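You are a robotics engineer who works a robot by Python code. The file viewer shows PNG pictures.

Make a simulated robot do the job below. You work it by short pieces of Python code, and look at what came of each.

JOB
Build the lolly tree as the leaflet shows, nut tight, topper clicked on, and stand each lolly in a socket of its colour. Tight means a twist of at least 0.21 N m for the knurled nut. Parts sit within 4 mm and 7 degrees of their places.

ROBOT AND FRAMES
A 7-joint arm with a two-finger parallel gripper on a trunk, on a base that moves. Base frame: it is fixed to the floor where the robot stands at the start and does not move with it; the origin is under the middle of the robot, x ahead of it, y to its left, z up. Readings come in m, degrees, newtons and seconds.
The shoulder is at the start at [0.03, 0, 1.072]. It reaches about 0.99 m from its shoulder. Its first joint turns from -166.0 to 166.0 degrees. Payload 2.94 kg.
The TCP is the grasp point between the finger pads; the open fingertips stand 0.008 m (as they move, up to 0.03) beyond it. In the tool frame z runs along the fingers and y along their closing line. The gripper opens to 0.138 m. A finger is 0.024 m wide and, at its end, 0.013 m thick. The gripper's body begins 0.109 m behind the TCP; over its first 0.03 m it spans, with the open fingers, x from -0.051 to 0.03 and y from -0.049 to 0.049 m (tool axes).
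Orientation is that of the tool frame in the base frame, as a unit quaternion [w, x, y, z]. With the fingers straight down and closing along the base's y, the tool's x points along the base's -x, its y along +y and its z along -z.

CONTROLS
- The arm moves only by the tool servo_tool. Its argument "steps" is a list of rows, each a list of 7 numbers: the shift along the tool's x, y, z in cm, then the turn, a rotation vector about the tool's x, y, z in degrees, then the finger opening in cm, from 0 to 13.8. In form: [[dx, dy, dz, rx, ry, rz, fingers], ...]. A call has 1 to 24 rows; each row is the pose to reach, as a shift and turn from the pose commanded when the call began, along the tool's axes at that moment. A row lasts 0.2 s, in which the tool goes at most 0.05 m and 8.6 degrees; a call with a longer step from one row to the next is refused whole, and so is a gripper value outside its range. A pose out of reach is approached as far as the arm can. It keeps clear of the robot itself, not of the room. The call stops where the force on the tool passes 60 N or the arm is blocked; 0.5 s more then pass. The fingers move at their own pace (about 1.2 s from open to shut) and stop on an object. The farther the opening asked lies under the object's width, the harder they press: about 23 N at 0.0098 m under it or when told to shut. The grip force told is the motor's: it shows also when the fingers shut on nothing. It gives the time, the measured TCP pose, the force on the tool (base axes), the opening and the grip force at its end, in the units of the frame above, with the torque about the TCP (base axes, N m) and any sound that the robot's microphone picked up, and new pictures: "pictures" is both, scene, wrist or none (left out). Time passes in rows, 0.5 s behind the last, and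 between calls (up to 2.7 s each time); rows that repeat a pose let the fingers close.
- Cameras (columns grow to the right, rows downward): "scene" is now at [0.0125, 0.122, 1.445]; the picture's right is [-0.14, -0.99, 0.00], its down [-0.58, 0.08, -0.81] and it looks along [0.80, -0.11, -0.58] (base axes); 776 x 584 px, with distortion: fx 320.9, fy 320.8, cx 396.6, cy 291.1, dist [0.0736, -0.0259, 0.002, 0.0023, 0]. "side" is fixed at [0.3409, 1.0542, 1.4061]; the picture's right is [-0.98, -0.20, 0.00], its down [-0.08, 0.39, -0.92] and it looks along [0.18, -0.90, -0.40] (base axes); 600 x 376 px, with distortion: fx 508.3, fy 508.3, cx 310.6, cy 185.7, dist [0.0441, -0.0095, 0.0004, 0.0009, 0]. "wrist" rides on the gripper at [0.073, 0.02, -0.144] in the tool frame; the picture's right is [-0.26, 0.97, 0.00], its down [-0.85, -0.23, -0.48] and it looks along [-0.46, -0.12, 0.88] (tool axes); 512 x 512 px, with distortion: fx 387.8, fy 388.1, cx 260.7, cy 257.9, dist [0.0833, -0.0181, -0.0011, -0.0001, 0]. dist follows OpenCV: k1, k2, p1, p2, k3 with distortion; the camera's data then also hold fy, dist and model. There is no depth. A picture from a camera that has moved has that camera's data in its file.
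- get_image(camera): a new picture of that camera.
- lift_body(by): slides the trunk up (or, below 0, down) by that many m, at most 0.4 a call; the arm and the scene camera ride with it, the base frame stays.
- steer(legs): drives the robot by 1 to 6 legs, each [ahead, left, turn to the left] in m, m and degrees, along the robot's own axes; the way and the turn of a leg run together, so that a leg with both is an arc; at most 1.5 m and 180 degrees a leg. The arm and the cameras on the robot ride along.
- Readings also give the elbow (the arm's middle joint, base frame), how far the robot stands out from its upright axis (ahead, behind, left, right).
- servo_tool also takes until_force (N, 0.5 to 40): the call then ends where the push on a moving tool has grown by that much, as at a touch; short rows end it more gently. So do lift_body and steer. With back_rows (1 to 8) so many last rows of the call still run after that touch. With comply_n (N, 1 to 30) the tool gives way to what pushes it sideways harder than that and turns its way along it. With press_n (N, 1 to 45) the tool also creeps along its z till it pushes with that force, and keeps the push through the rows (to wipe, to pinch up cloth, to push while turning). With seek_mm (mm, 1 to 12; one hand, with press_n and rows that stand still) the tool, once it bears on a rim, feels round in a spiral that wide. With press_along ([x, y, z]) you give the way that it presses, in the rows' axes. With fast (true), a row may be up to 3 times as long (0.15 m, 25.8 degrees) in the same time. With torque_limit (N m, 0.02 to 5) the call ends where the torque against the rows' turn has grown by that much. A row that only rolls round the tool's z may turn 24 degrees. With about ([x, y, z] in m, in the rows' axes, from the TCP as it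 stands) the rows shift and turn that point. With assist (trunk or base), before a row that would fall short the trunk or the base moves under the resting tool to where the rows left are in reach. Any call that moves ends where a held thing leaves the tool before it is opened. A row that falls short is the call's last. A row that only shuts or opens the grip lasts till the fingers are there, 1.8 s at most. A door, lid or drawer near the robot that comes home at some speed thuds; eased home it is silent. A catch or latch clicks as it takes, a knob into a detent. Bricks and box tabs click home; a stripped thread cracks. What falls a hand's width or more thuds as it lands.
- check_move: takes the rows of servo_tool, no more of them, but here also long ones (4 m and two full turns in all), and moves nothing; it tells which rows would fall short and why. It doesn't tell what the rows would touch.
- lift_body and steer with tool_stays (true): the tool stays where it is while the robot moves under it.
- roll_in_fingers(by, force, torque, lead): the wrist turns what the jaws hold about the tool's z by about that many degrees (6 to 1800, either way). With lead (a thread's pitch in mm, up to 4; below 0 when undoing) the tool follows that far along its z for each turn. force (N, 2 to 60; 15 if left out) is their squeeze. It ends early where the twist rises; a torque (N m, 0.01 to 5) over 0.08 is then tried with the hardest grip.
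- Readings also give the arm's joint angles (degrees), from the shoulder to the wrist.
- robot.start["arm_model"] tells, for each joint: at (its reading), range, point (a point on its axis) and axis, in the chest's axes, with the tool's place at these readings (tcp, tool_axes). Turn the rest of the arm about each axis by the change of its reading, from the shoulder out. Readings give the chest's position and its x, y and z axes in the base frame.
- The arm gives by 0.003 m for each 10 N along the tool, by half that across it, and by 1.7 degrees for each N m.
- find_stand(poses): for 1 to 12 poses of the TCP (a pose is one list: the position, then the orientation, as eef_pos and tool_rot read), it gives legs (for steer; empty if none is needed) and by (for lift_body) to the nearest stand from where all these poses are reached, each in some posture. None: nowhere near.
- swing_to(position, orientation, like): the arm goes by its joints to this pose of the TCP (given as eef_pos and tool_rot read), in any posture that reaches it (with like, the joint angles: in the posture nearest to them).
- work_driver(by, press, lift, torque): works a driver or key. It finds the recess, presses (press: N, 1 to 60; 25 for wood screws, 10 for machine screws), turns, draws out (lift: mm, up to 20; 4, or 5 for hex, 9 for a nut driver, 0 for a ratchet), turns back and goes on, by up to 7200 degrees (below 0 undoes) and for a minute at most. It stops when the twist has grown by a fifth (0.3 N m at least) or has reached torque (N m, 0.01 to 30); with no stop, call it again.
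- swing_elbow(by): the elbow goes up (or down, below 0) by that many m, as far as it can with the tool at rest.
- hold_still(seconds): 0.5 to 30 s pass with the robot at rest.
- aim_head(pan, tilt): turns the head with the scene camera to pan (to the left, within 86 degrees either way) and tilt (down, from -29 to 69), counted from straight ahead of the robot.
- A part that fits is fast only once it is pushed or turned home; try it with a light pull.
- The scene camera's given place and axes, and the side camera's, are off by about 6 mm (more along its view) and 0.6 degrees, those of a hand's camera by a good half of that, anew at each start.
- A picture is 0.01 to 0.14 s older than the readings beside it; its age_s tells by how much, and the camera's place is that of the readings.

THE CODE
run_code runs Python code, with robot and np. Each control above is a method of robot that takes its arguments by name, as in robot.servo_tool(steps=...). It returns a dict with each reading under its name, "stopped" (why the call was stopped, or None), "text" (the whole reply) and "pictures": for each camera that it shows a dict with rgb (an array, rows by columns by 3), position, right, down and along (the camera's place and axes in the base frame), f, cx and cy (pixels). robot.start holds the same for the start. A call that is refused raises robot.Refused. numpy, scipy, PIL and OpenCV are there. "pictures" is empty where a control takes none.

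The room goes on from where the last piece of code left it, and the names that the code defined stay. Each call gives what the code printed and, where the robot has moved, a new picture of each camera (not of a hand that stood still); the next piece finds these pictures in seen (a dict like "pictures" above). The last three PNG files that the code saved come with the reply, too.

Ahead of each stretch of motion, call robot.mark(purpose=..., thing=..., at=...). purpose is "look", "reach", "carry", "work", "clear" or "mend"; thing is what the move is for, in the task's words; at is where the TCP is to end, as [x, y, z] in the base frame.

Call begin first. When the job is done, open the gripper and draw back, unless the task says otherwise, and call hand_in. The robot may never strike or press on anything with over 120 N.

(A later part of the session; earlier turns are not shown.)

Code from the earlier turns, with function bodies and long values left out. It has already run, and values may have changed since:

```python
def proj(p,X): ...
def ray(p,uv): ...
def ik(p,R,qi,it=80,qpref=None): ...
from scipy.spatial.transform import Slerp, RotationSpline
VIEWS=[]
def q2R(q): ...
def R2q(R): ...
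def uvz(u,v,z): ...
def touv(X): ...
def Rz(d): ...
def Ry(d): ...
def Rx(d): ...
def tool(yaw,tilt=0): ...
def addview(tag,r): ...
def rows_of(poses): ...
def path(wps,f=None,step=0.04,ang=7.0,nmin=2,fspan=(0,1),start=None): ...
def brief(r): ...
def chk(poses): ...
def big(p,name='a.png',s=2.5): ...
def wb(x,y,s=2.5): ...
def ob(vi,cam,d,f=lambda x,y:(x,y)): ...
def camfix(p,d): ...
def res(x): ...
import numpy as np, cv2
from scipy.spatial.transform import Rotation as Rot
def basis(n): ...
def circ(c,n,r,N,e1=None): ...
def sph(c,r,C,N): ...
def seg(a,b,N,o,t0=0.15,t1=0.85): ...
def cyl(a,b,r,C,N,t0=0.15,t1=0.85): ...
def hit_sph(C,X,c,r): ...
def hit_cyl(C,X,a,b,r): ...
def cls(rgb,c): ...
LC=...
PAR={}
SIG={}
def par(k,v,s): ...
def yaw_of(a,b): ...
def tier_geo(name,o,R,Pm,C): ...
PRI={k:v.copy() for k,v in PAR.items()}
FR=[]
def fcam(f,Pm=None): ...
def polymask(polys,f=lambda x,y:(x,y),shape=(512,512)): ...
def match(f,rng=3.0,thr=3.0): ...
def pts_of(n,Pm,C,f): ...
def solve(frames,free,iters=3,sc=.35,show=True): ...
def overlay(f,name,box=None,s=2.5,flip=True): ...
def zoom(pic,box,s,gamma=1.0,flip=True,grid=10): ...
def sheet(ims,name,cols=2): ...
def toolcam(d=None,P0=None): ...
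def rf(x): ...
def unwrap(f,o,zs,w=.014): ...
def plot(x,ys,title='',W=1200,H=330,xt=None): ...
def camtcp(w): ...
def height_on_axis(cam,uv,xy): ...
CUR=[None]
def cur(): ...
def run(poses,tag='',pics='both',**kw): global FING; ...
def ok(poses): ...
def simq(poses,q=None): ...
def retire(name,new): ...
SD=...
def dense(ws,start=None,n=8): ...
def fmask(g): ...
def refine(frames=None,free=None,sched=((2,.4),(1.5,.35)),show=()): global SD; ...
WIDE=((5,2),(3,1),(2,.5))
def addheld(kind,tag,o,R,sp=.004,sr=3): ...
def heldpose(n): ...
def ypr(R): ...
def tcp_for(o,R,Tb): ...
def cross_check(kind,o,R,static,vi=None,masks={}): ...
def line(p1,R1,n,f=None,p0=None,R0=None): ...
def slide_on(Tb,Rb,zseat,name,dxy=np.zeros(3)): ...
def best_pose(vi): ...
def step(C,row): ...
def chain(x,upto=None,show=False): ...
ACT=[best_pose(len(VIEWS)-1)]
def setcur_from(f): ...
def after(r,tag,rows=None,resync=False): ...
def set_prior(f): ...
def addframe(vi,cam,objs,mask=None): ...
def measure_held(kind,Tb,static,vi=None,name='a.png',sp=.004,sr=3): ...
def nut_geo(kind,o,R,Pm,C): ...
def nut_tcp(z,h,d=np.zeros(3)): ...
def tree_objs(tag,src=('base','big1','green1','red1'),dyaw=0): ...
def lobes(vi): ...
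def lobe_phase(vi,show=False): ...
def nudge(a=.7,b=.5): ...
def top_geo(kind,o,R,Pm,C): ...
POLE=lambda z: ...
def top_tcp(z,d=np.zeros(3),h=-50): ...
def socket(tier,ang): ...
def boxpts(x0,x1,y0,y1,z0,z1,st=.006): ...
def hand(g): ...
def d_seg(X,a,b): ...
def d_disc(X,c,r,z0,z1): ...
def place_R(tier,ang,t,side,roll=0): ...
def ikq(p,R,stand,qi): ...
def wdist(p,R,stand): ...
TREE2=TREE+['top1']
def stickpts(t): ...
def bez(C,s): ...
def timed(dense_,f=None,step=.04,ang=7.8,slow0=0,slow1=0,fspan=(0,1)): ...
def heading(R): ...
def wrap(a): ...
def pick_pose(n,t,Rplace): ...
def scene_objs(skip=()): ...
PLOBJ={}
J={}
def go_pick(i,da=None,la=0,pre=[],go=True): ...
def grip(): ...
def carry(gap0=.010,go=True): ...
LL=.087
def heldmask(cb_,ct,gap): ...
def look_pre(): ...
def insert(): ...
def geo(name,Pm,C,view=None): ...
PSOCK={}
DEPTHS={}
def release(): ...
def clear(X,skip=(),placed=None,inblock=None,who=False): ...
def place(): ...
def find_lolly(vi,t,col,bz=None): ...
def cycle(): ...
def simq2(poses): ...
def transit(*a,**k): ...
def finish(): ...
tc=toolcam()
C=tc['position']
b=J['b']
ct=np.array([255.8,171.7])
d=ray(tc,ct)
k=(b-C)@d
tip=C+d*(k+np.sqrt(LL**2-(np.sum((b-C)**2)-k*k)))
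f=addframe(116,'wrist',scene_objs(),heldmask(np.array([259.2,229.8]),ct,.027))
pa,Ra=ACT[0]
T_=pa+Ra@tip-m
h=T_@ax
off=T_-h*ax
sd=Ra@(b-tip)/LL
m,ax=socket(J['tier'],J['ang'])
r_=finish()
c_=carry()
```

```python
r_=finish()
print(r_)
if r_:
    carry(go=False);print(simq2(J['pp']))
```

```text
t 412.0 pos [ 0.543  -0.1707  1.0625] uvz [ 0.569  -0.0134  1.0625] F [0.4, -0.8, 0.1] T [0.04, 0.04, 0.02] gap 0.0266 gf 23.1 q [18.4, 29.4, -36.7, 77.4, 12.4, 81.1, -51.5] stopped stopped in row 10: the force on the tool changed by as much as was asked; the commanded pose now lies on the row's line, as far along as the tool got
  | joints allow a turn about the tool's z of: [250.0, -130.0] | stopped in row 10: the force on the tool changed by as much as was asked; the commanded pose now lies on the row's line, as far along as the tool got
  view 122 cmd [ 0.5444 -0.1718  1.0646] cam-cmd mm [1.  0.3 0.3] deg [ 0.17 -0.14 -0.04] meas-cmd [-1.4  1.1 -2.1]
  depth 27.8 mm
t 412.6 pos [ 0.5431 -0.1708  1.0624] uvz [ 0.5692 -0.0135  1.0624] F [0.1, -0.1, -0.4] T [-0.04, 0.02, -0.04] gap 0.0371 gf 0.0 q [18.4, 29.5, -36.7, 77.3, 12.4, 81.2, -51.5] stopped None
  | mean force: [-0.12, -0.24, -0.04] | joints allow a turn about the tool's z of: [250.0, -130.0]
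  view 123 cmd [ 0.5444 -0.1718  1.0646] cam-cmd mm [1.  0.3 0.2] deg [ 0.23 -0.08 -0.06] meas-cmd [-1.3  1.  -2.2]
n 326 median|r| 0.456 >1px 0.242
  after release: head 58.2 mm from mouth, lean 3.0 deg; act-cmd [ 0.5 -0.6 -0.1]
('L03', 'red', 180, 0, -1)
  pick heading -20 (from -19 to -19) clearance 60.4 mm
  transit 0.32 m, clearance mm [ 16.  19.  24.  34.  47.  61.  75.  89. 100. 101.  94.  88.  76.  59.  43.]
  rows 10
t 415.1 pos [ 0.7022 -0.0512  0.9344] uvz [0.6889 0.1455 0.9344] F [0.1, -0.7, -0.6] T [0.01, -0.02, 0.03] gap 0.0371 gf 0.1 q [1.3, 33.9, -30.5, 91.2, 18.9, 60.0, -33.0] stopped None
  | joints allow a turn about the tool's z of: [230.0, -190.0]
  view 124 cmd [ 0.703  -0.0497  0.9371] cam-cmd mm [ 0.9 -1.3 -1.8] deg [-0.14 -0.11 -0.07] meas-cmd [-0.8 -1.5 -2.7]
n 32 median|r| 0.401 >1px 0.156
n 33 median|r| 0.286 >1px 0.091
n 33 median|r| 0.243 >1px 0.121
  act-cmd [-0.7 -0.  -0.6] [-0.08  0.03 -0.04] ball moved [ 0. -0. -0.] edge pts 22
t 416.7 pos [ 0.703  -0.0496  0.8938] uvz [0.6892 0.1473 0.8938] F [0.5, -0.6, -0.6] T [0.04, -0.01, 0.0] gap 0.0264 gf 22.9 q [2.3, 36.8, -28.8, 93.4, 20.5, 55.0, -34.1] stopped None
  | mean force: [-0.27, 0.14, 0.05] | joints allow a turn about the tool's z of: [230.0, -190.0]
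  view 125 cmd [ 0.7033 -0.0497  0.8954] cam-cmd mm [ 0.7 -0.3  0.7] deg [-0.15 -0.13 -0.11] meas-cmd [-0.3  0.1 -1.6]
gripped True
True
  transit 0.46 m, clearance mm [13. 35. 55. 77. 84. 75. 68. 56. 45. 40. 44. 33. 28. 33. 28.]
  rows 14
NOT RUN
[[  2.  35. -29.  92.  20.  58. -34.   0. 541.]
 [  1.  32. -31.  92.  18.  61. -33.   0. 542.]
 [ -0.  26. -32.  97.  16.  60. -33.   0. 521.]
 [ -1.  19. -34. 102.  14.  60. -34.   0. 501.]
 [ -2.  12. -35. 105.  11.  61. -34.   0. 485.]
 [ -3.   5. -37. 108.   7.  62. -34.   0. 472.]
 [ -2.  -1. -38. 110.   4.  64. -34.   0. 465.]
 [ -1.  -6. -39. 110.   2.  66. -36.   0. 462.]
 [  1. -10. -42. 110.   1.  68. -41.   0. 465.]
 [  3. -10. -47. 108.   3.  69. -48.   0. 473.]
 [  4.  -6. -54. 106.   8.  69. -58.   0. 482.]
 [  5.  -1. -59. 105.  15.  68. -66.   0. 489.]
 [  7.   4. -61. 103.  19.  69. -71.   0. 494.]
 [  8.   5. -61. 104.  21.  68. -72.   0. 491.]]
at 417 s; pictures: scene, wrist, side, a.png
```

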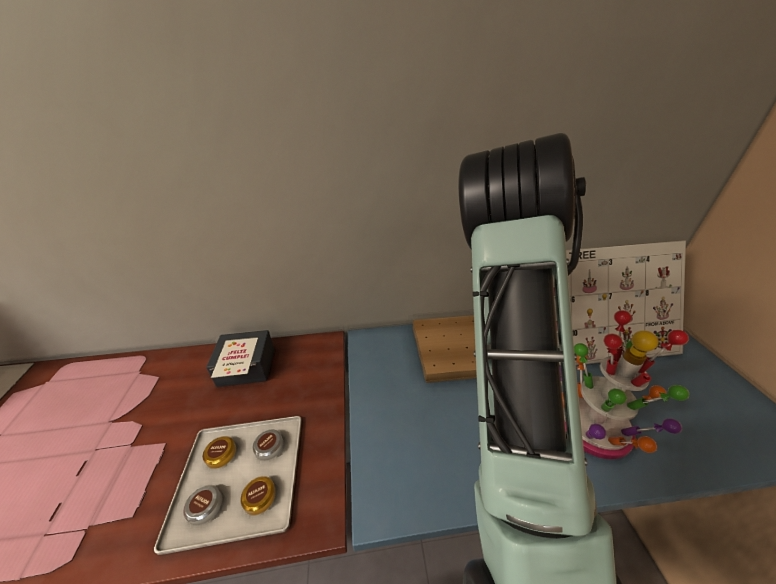

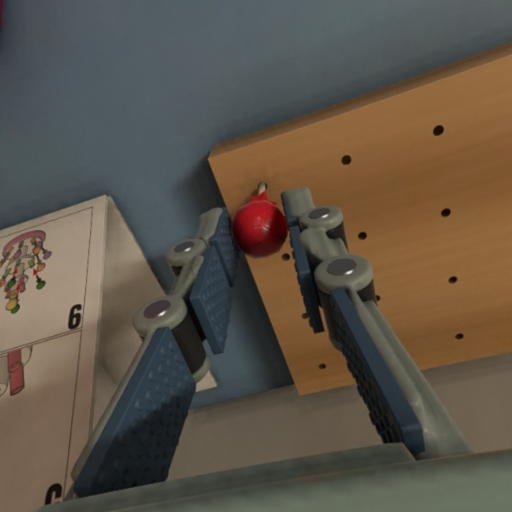

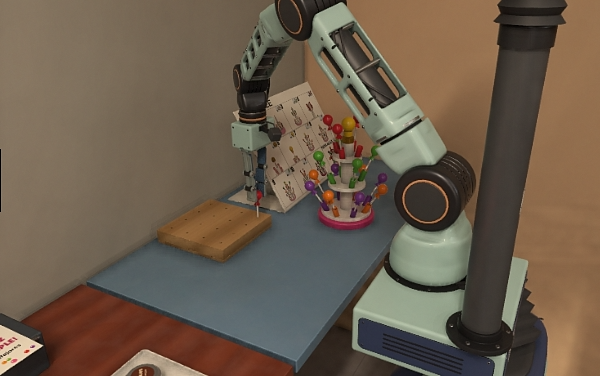

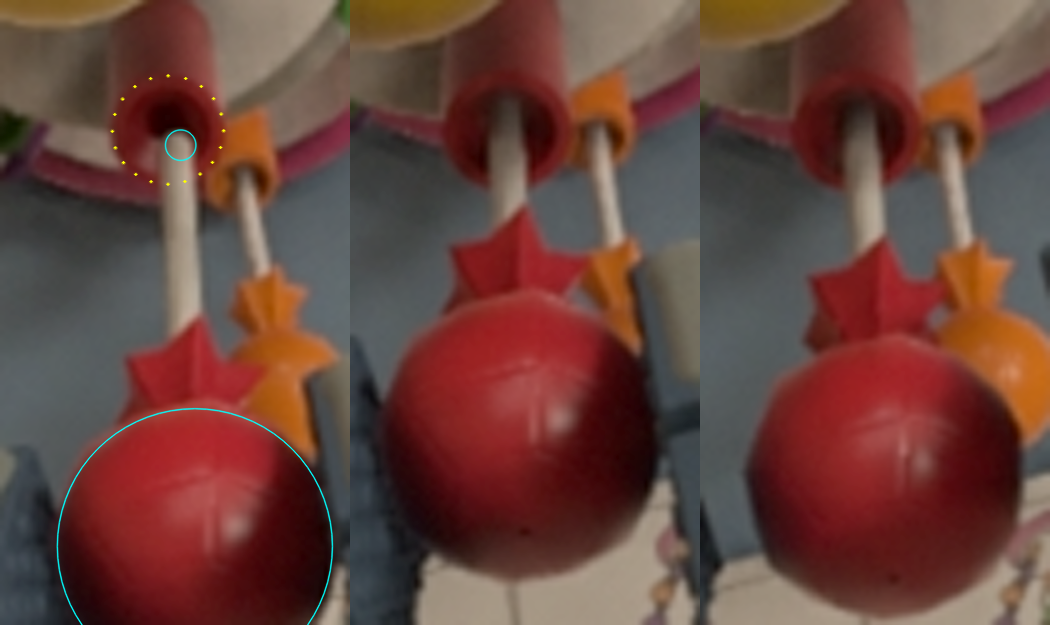

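```python
c_=carry()
if c_:
    l_=look_pre();sheet(J['ims'],'a.png');print(l_)
```

```text
transit 0.46 m, clearance mm [13. 35. 55. 77. 84. 75. 68. 56. 45. 40. 44. 33. 28. 33. 28.]
  rows 14
t 420.8 pos [ 0.4283 -0.1322  1.0976] uvz [ 0.4482 -0.0082  1.0976] F [0.4, 0.2, 0.2] T [0.0, -0.01, 0.02] gap 0.0264 gf 22.2 q [42.9, 3.1, -22.9, 104.0, 17.3, 66.6, -68.9] stopped None
  | joints allow a turn about the tool's z of: [240.0, -100.0]
  view 126 cmd [ 0.4265 -0.1322  1.0996] cam-cmd mm [ 1.9 -0.2 -0.2] deg [ 0.04 -0.33  0.27] meas-cmd [ 1.8 -0.  -2. ]
n 348 median|r| 0.325 >1px 0.164
  act-cmd [ 1.7 -0.8 -0.5] ball [ 0.4  0.2 20. ] tip [  0.8   2.5 107. ] score 49; tip 9.1 mm before mouth, 2.8 mm off axis, 1.7 deg
True
at 421 s; pictures: scene, wrist, side, a.png
```

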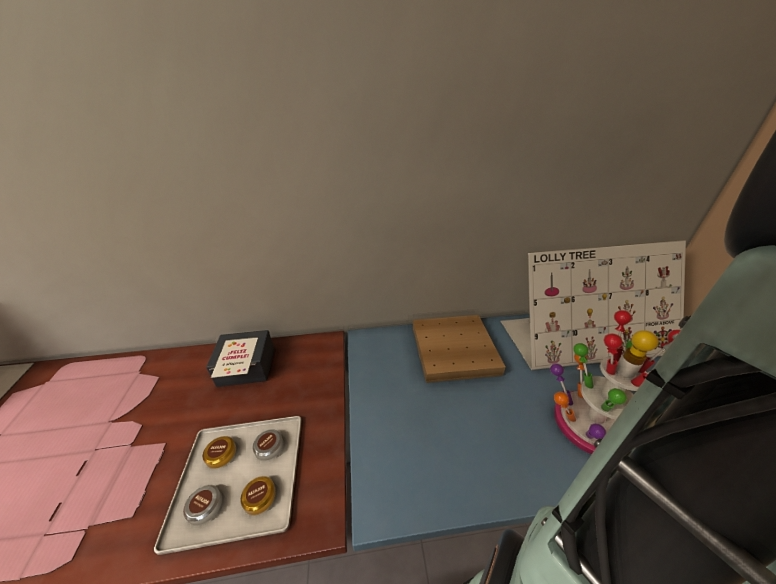

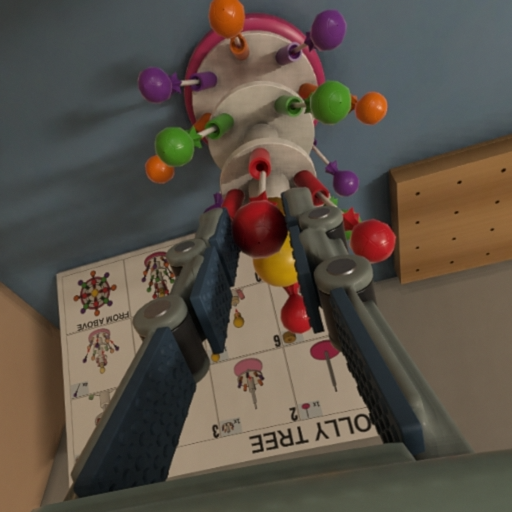

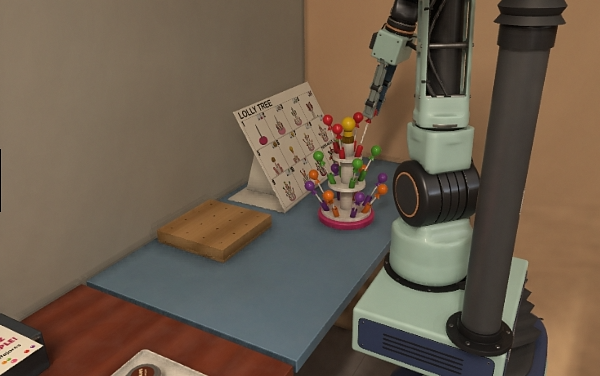

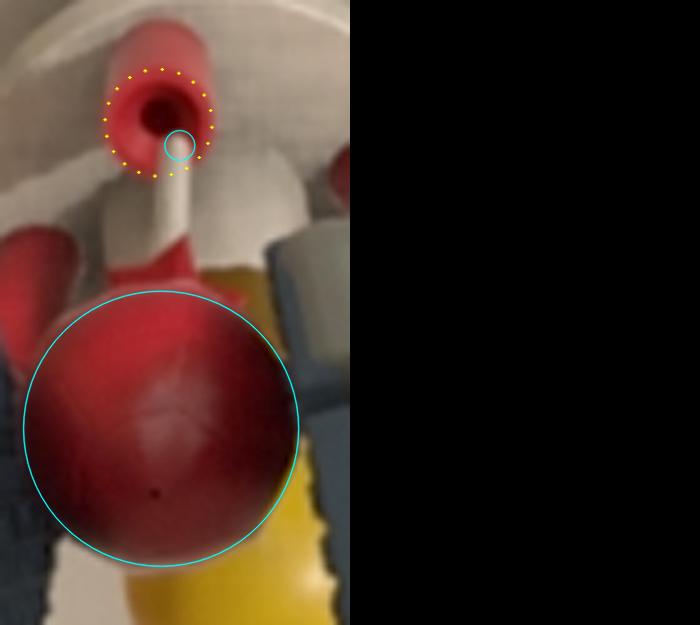

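```python
r_=finish()
print(r_)
```

```text
t 423.3 pos [ 0.4354 -0.1337  1.0641] uvz [ 0.4554 -0.0077  1.0641] F [0.3, -0.1, 0.7] T [0.02, -0.07, 0.0] gap 0.0264 gf 22.9 q [41.9, 3.8, -22.2, 109.0, 17.4, 59.2, -68.8] stopped stopped in row 10: the force on the tool changed by as much as was asked; the commanded pose now lies on the row's line, as far along as the tool got
  | joints allow a turn about the tool's z of: [240.0, -100.0] | stopped in row 10: the force on the tool changed by as much as was asked; the commanded pose now lies on the row's line, as far along as the tool got
  view 127 cmd [ 0.435  -0.1345  1.0651] cam-cmd mm [ 1.1  0.8 -0.8] deg [0.14 0.07 0.05] meas-cmd [ 0.4  0.8 -1. ]
  depth 26.5 mm
t 423.8 pos [ 0.4347 -0.1344  1.0645] uvz [ 0.4549 -0.0086  1.0645] F [0.2, -0.2, -1.0] T [0.01, -0.02, -0.02] gap 0.0363 gf 0.0 q [42.0, 3.9, -22.2, 108.8, 17.4, 59.2, -69.0] stopped None
  | mean force: [-0.07, 0.18, 0.12] | joints allow a turn about the tool's z of: [240.0, -100.0]
  view 128 cmd [ 0.435  -0.1345  1.0651] cam-cmd mm [ 0.7 -1.4 -0.4] deg [0.08 0.08 0.19] meas-cmd [-0.3  0.1 -0.6]
n 385 median|r| 0.36 >1px 0.192
  after release: head 60.5 mm from mouth, lean 0.0 deg; act-cmd [ 0.4 -1.6 -0.2]
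True
at 424 s; pictures: scene, wrist, side, a.png
```

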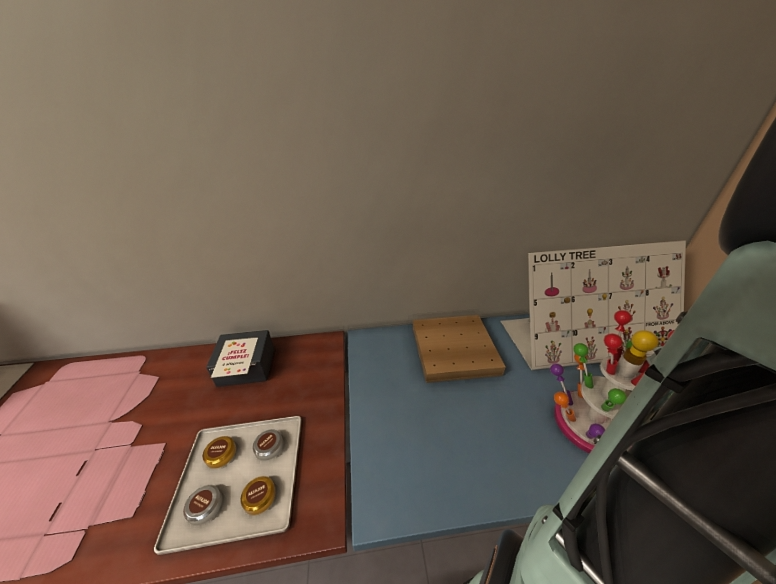

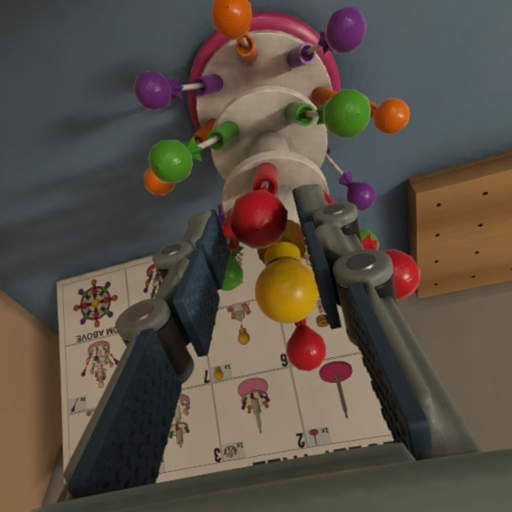

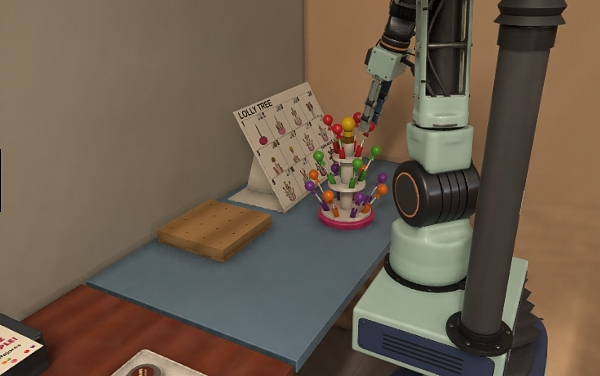

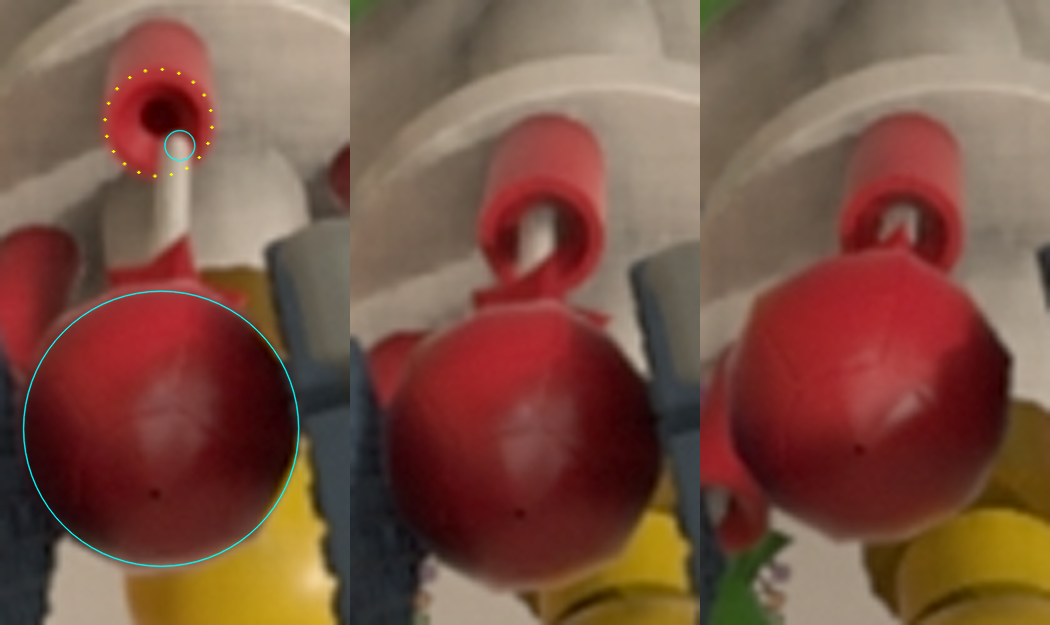

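```python
p0,R0=cur()
pe=np.array([0.50,0.02,1.19]);Re=tool(-35,5)
pp=path([(p0-.045*R0[:,2],R0),(p0-.095*R0[:,2]+[0.015,0.03,0],R0),(pe,Re)],f=8.0,fspan=(.35,1))
print(ok(pp));print(simq2(pp))
cl=[]
prev=(p0,R0,3.7)
for w in pp:
    for a in (.33,.66,1):
        p=prev[0]+a*(w[0]-prev[0]);cl.append(clear(p+hand(w[2]/100)@w[1].T))
    prev=w
print(np.round(np.array(cl)*1000))
for w in pp: print(((w[0]-p0)@R0*1000).round(1),round(w[2],1))
```

```text
True
[[ 42.   2. -23. 107.  16.  62. -68.   0. 477.]
 [ 42.  -0. -23. 104.  15.  68. -67.   0. 492.]
 [ 41.  -4. -22. 103.  12.  72. -63.   0. 495.]
 [ 39.  -8. -18. 103.   8.  75. -52.   0. 494.]
 [ 38. -11. -13. 103.   4.  79. -40.   0. 495.]
 [ 36. -12.  -8. 103.   2.  82. -29.   0. 497.]
 [ 35. -12.  -4. 102.   1.  84. -21.   0. 499.]
 [ 34. -12.  -3. 102.   1.  85. -18.   0. 500.]]
[  5.   5.   8.  17.  27.  38.  46.  55.  65.  72.  78.  86.  91.  98. 106. 110. 116. 118. 119. 121. 123. 123. 124. 125.]
[  0.6  -0.5 -20.5] 3.7
[ -0.9   2.9 -57.3] 3.7
[ -3.3  24.  -87.5] 3.9
[  -8.2   55.6 -106.2] 4.9
[ -17.8   89.8 -117.3] 5.9
[ -30.1  124.6 -122.3] 6.9
[ -41.   152.3 -122.4] 7.7
[ -45.9  164.4 -121.5] 8.0
at 424 s; pictures: scene, wrist, side
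```

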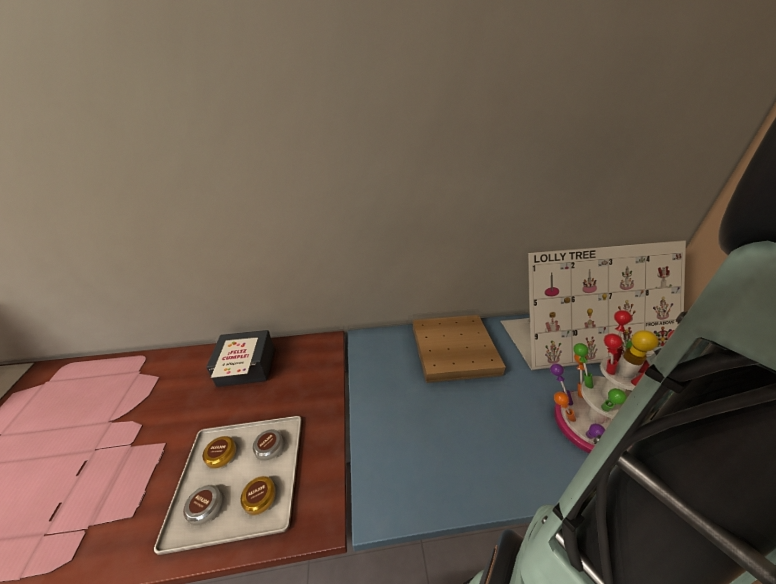

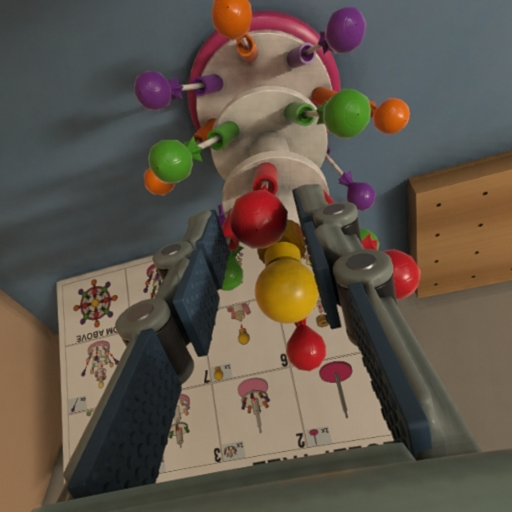

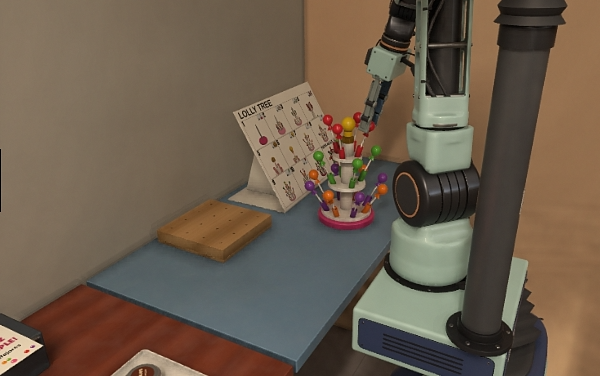

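```python
p0,R0=cur();tc=toolcam()
heads=np.array([PAR[k] for k in PLOBJ.values()])
pe=np.array([0.50,0.0,1.18]);Re=tool(-55,8)
uv=proj(tc,(heads-pe)@Re);print(uv.min(0),uv.max(0))
pp=path([(p0-.05*R0[:,2],R0),(p0-.095*R0[:,2]+[0.015,0.03,0],R0),(pe,Re)],f=10.0,fspan=(.35,1))
cl=[];prev=(p0,R0,3.7)
for w in pp:
    for a in (.33,.66,1):
        p=prev[0]+a*(w[0]-prev[0]);cl.append(clear(p+hand(w[2]/100)@w[1].T))
    prev=w
print(np.round(np.array(cl)*1000))
if ok(pp) and min(cl)>.004:
    robot.mark(purpose='clear',thing='lolly tree',at=[float(x) for x in pe])
    r=run(pp,'back')
```

```text
[124.9663 124.4611] [279.3015 323.0859]
[  5.   5.   7.  16.  26.  37.  45.  54.  64.  69.  73.  78.  81.  85.  88.  91.  94.  98. 100. 103. 107. 109. 112. 115. 117. 116. 116. 117. 117.
 116.]
t 426.8 pos [ 0.4348 -0.0648  1.1666] uvz [0.4357 0.0583 1.1666] F [0.6, 0.4, 0.6] T [-0.02, 0.03, -0.02] gap 0.0765 gf 0.0 q [0.6, -15.9, -46.5, 105.7, -3.9, 72.7, -34.6] stopped stopped in row 7: the arm was blocked (arm near the robot's body); the commanded pose is now the measured one
  | joints allow a turn about the tool's z of: [0.0, -190.0] | stops so far: 1 | stopped in row 7: the arm was blocked (arm near the robot's body); the commanded pose is now the measured one
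  view 129 cmd [ 0.4329 -0.0637  1.1685] cam-cmd mm [ 3.1 -2.  -2.7] deg [-2.92 -2.46 13.6 ] meas-cmd [ 1.9 -1.1 -1.9]
at 427 s; pictures: scene, wrist, side
```

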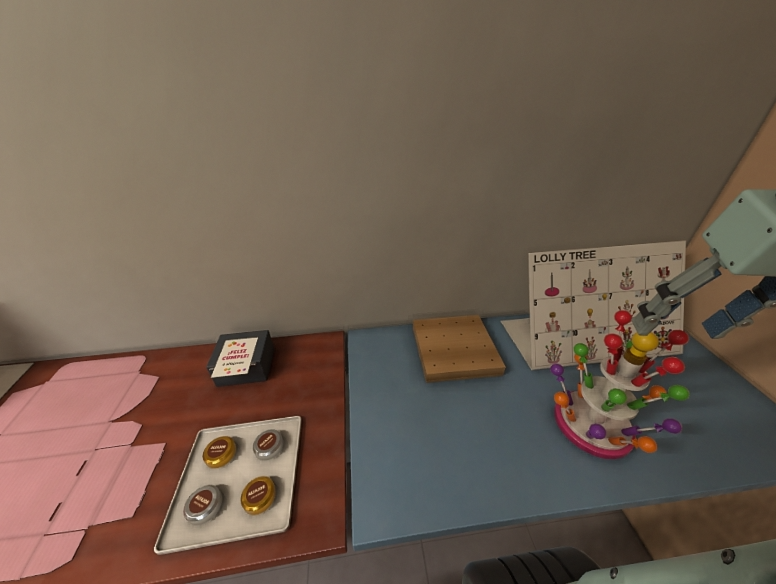

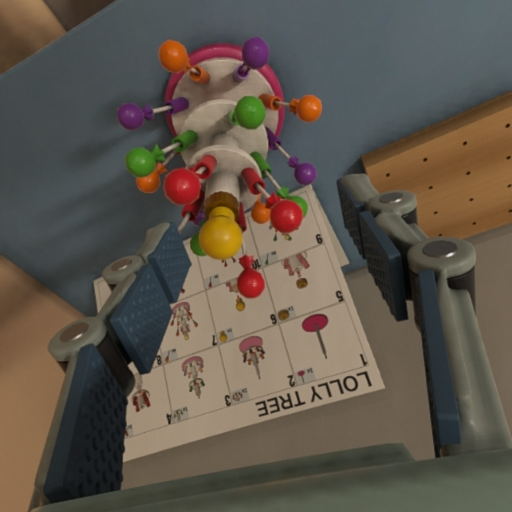

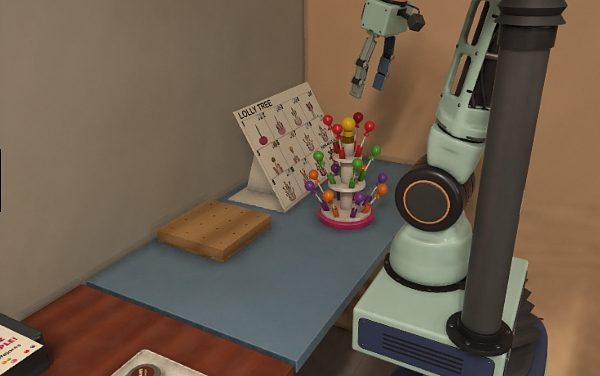

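```python
print(r['text'])
P3={c:robot.get_image(camera=c)['pictures'][c] for c in ('scene','side','wrist')}
sheet([zoom(P3['scene'],(540,295,710,470),5,.9,grid=0)],'a.png',1)
sheet([zoom(P3['side'],(290,100,410,240),7,.9,grid=0)],'b.png',1)
sheet([zoom(P3['wrist'],(100,25,340,310),3.5,.85,grid=0)],'c.png',1)
```

```text
t: 426.8
eef_pos: [0.4348, -0.0648, 1.1666]
tool_rot: [0.123, 0.24, 0.962, -0.04]
ft_force: [0.6, 0.4, 0.6]
torque: [-0.02, 0.03, -0.02]
finger_gap: 0.0765
grasp_force: 0.0
joint angles: [0.6, -15.9, -46.5, 105.7, -3.9, 72.7, -34.6]
elbow: [0.2133, 0.2829, 1.4231]
joints allow a turn about the tool's z of: [0.0, -190.0]
trunk travel left (down, up): [-0.289, 0.164]
robot x, y, heading: [0.263, 0.2917, -16.0]
stands out: [0.293, 0.283, 0.283, 0.354]
chest position: [0.2636, 0.2935, 1.0689]
chest axes: [[0.9607, -0.2777, -0.0001], [0.2776, 0.9607, -0.0006], [0.0003, 0.0006, 1.0]]
head pan, tilt: [-8.0, 35.8]
stops so far: 1
stopped in row 7: the arm was blocked (arm near the robot's body); the commanded pose is now the measured one
at 427 s; pictures: a.png, b.png, c.png
```

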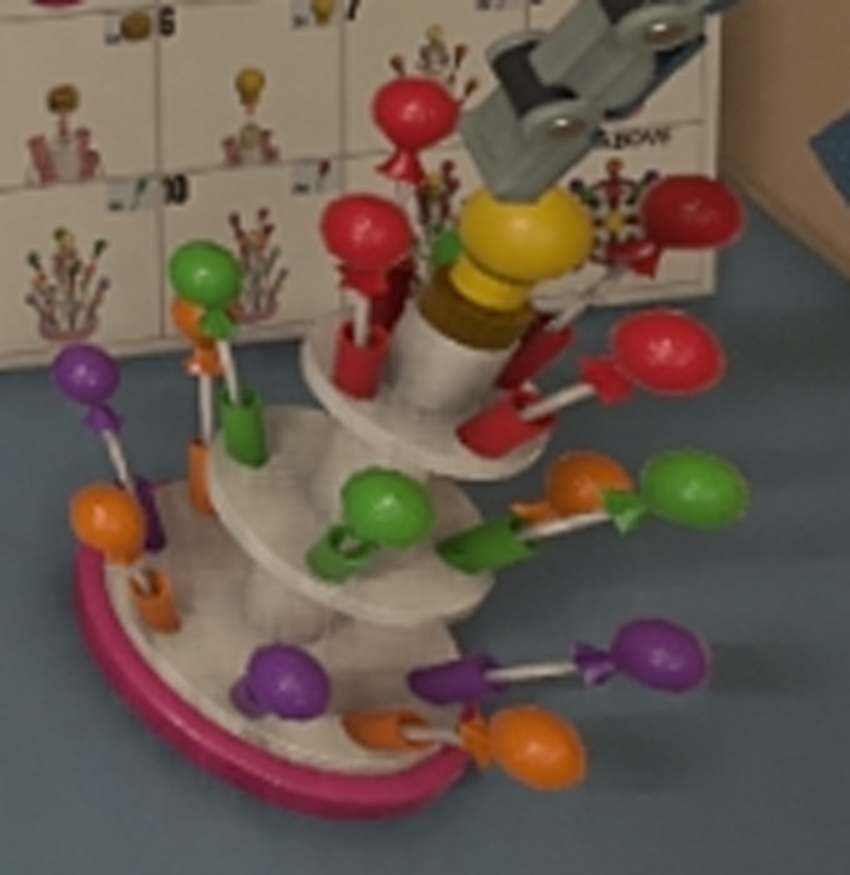

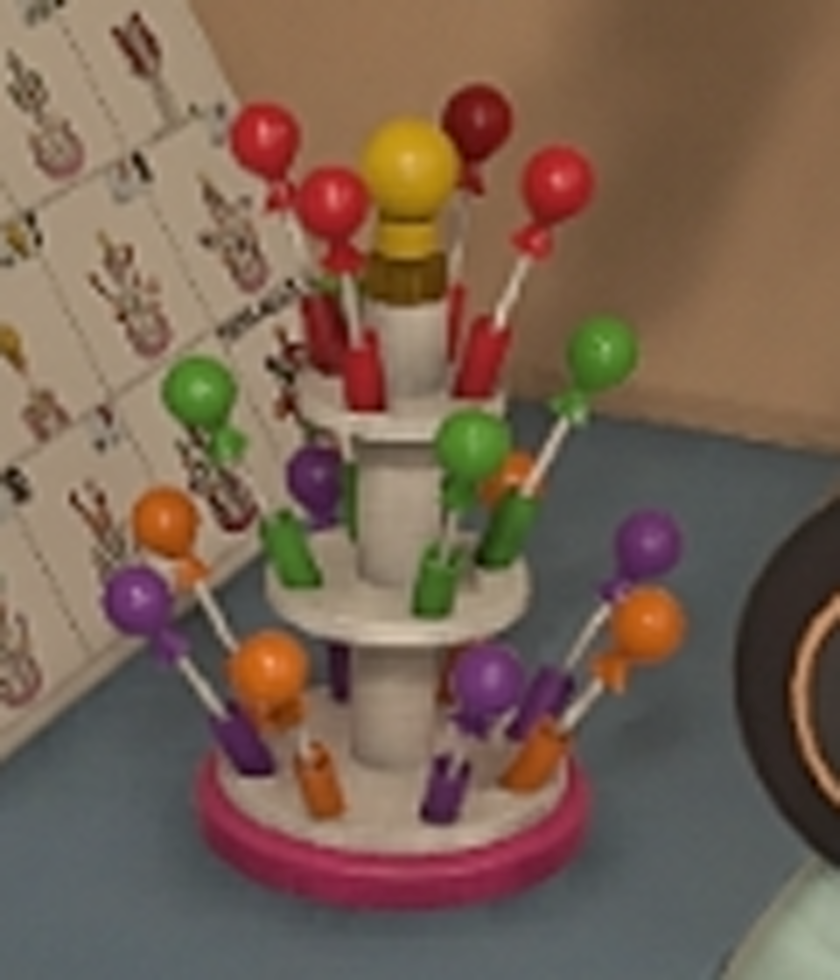

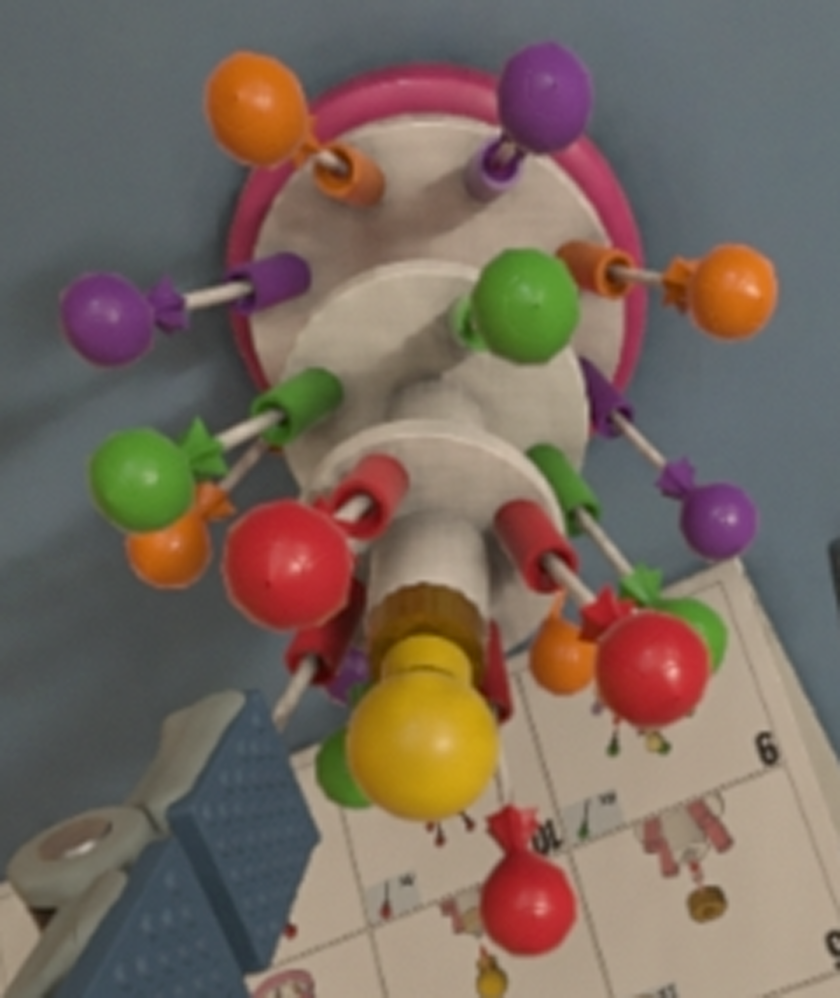

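```python
v=VIEWS[129];v['pics']=dict(P3)
tp,tR=camtcp(P3['wrist']);print(tp,v['p'],np.degrees(Rot.from_matrix(tR@v['R'].T).as_rotvec()))
v['cmd']=(.5*tp+.5*(v['p']-v['R']@np.array([-.0004,0,.002])),Slerp([0,1],Rot.from_matrix([tR,v['R']]))(.5).as_matrix());CUR[0]=v['cmd'];ACT[0]=CUR[0]
fe=addframe(129,'wrist',scene_objs(),fmask(.0765))
fs=[addframe(129,'side',list(PLOBJ.values())+TREE2),addframe(129,'scene',list(PLOBJ.values())+TREE2)]
ks=list(PLOBJ.values())
for k in ks:
    m,ax=socket(*PSOCK[k]);PRI[k]=m+.0595*ax;SIG[k][:]=.006
fr=[f for f in FR if f['cam']=='wrist' and any(k in f['objs'] for k in ks)]
print(len(fr))
refine([fe],[fe['key']],WIDE)
refine(fr+fs,ks+[f['key'] for f in fr],WIDE+((1.5,.35),))
for k in ks:
    m,ax=socket(*PSOCK[k]);w=PAR[k]-m;h=w@ax;off=np.linalg.norm(w-h*ax)
    piv=m-.017*ax;w2=PAR[k]-piv
    print(k,PSOCK[k],LC[k[1:]],'head %.1f mm out, %.1f mm aside, lean ~%.1f deg'%(h*1000,off*1000,np.degrees(np.arccos(w2@ax/np.linalg.norm(w2)))),'sd',(SD[k]*1000).round(1),'felt depth %.1f'%(DEPTHS[k[1:]]*1000))
overlay(fe,'a.png',(100,25,340,310),3.5)
overlay(fs[0],'b.png',(290,100,410,240),7)
```

```text
[ 0.436  -0.0657  1.1658] [ 0.4348 -0.0648  1.1666] [ 0.0077 -0.1279  0.059 ]
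48
n 532 median|r| 0.377 >1px 0.209
n 13039 median|r| 0.256 >1px 0.074
PL21 ('big', 90) orange head 60.5 mm out, 5.6 mm aside, lean ~4.2 deg sd [0.  0.  0.1] felt depth 26.3
PL23 ('big', 270) orange head 59.9 mm out, 5.6 mm aside, lean ~4.2 deg sd [0.1 0.1 0.1] felt depth 26.2
PL32 ('big', 0) orange head 59.6 mm out, 5.5 mm aside, lean ~4.1 deg sd [0.1 0.1 0.1] felt depth 27.7
PL30 ('big', 180) orange head 60.2 mm out, 5.8 mm aside, lean ~4.3 deg sd [0.  0.  0.1] felt depth 27.8
PL01 ('big', 135) purple head 59.9 mm out, 5.7 mm aside, lean ~4.3 deg sd [0.  0.  0.1] felt depth 28.3
PL33 ('big', 315) purple head 59.2 mm out, 6.0 mm aside, lean ~4.5 deg sd [0.1 0.1 0.1] felt depth 27.6
PL22 ('big', 45) purple head 59.8 mm out, 5.8 mm aside, lean ~4.4 deg sd [0.1 0.1 0.1] felt depth 28.2
PL02 ('big', 225) purple head 59.4 mm out, 5.8 mm aside, lean ~4.3 deg sd [0.1 0.1 0.1] felt depth 27.8
PL10 ('green', 225) green head 59.7 mm out, 5.3 mm aside, lean ~3.9 deg sd [0.1 0.1 0.1] felt depth 28.0
PL12 ('green', 45) green head 60.0 mm out, 5.6 mm aside, lean ~4.1 deg sd [0.1 0.  0.1] felt depth 26.6
PL00 ('green', 135) green head 60.0 mm out, 5.3 mm aside, lean ~3.9 deg sd [0.  0.1 0.1] felt depth 29.7
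PL13 ('green', 315) green head 60.3 mm out, 4.7 mm aside, lean ~3.5 deg sd [0.1 0.1 0.2] felt depth 27.0
PL20 ('red', 270) red head 60.1 mm out, 4.1 mm aside, lean ~3.0 deg sd [0.1 0.2 0.2] felt depth 30.1
PL11 ('red', 90) red head 60.3 mm out, 5.7 mm aside, lean ~4.2 deg sd [0.1 0.1 0.1] felt depth 27.1
PL31 ('red', 0) red head 60.1 mm out, 5.0 mm aside, lean ~3.7 deg sd [0.1 0.1 0.2] felt depth 27.8
PL03 ('red', 180) red head 59.9 mm out, 5.5 mm aside, lean ~4.1 deg sd [0.2 0.2 0.3] felt depth 26.5
at 427 s; pictures: a.png, b.png
```

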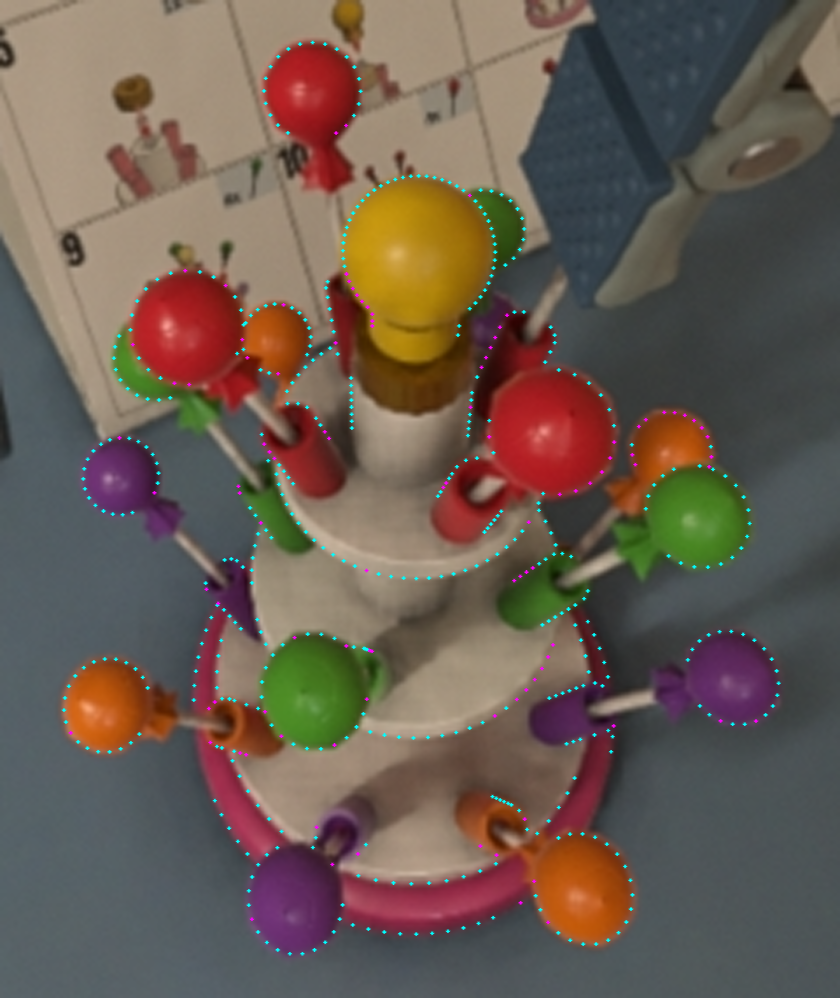

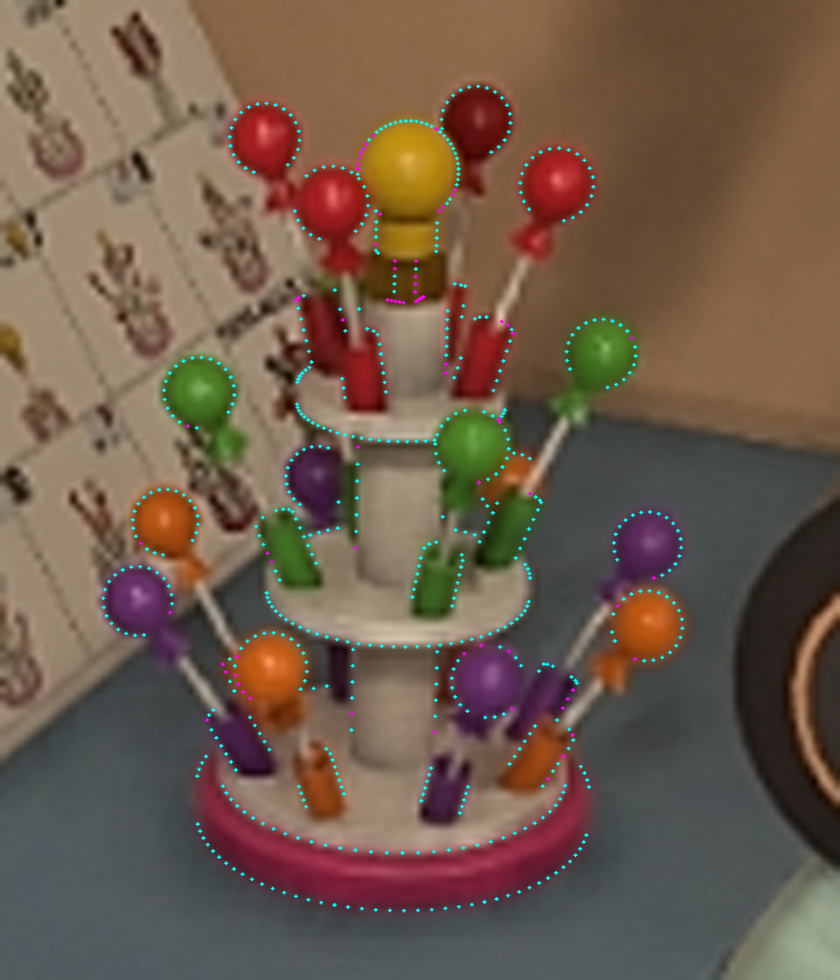

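Request:
hand_in()

```text
Handed in.
```

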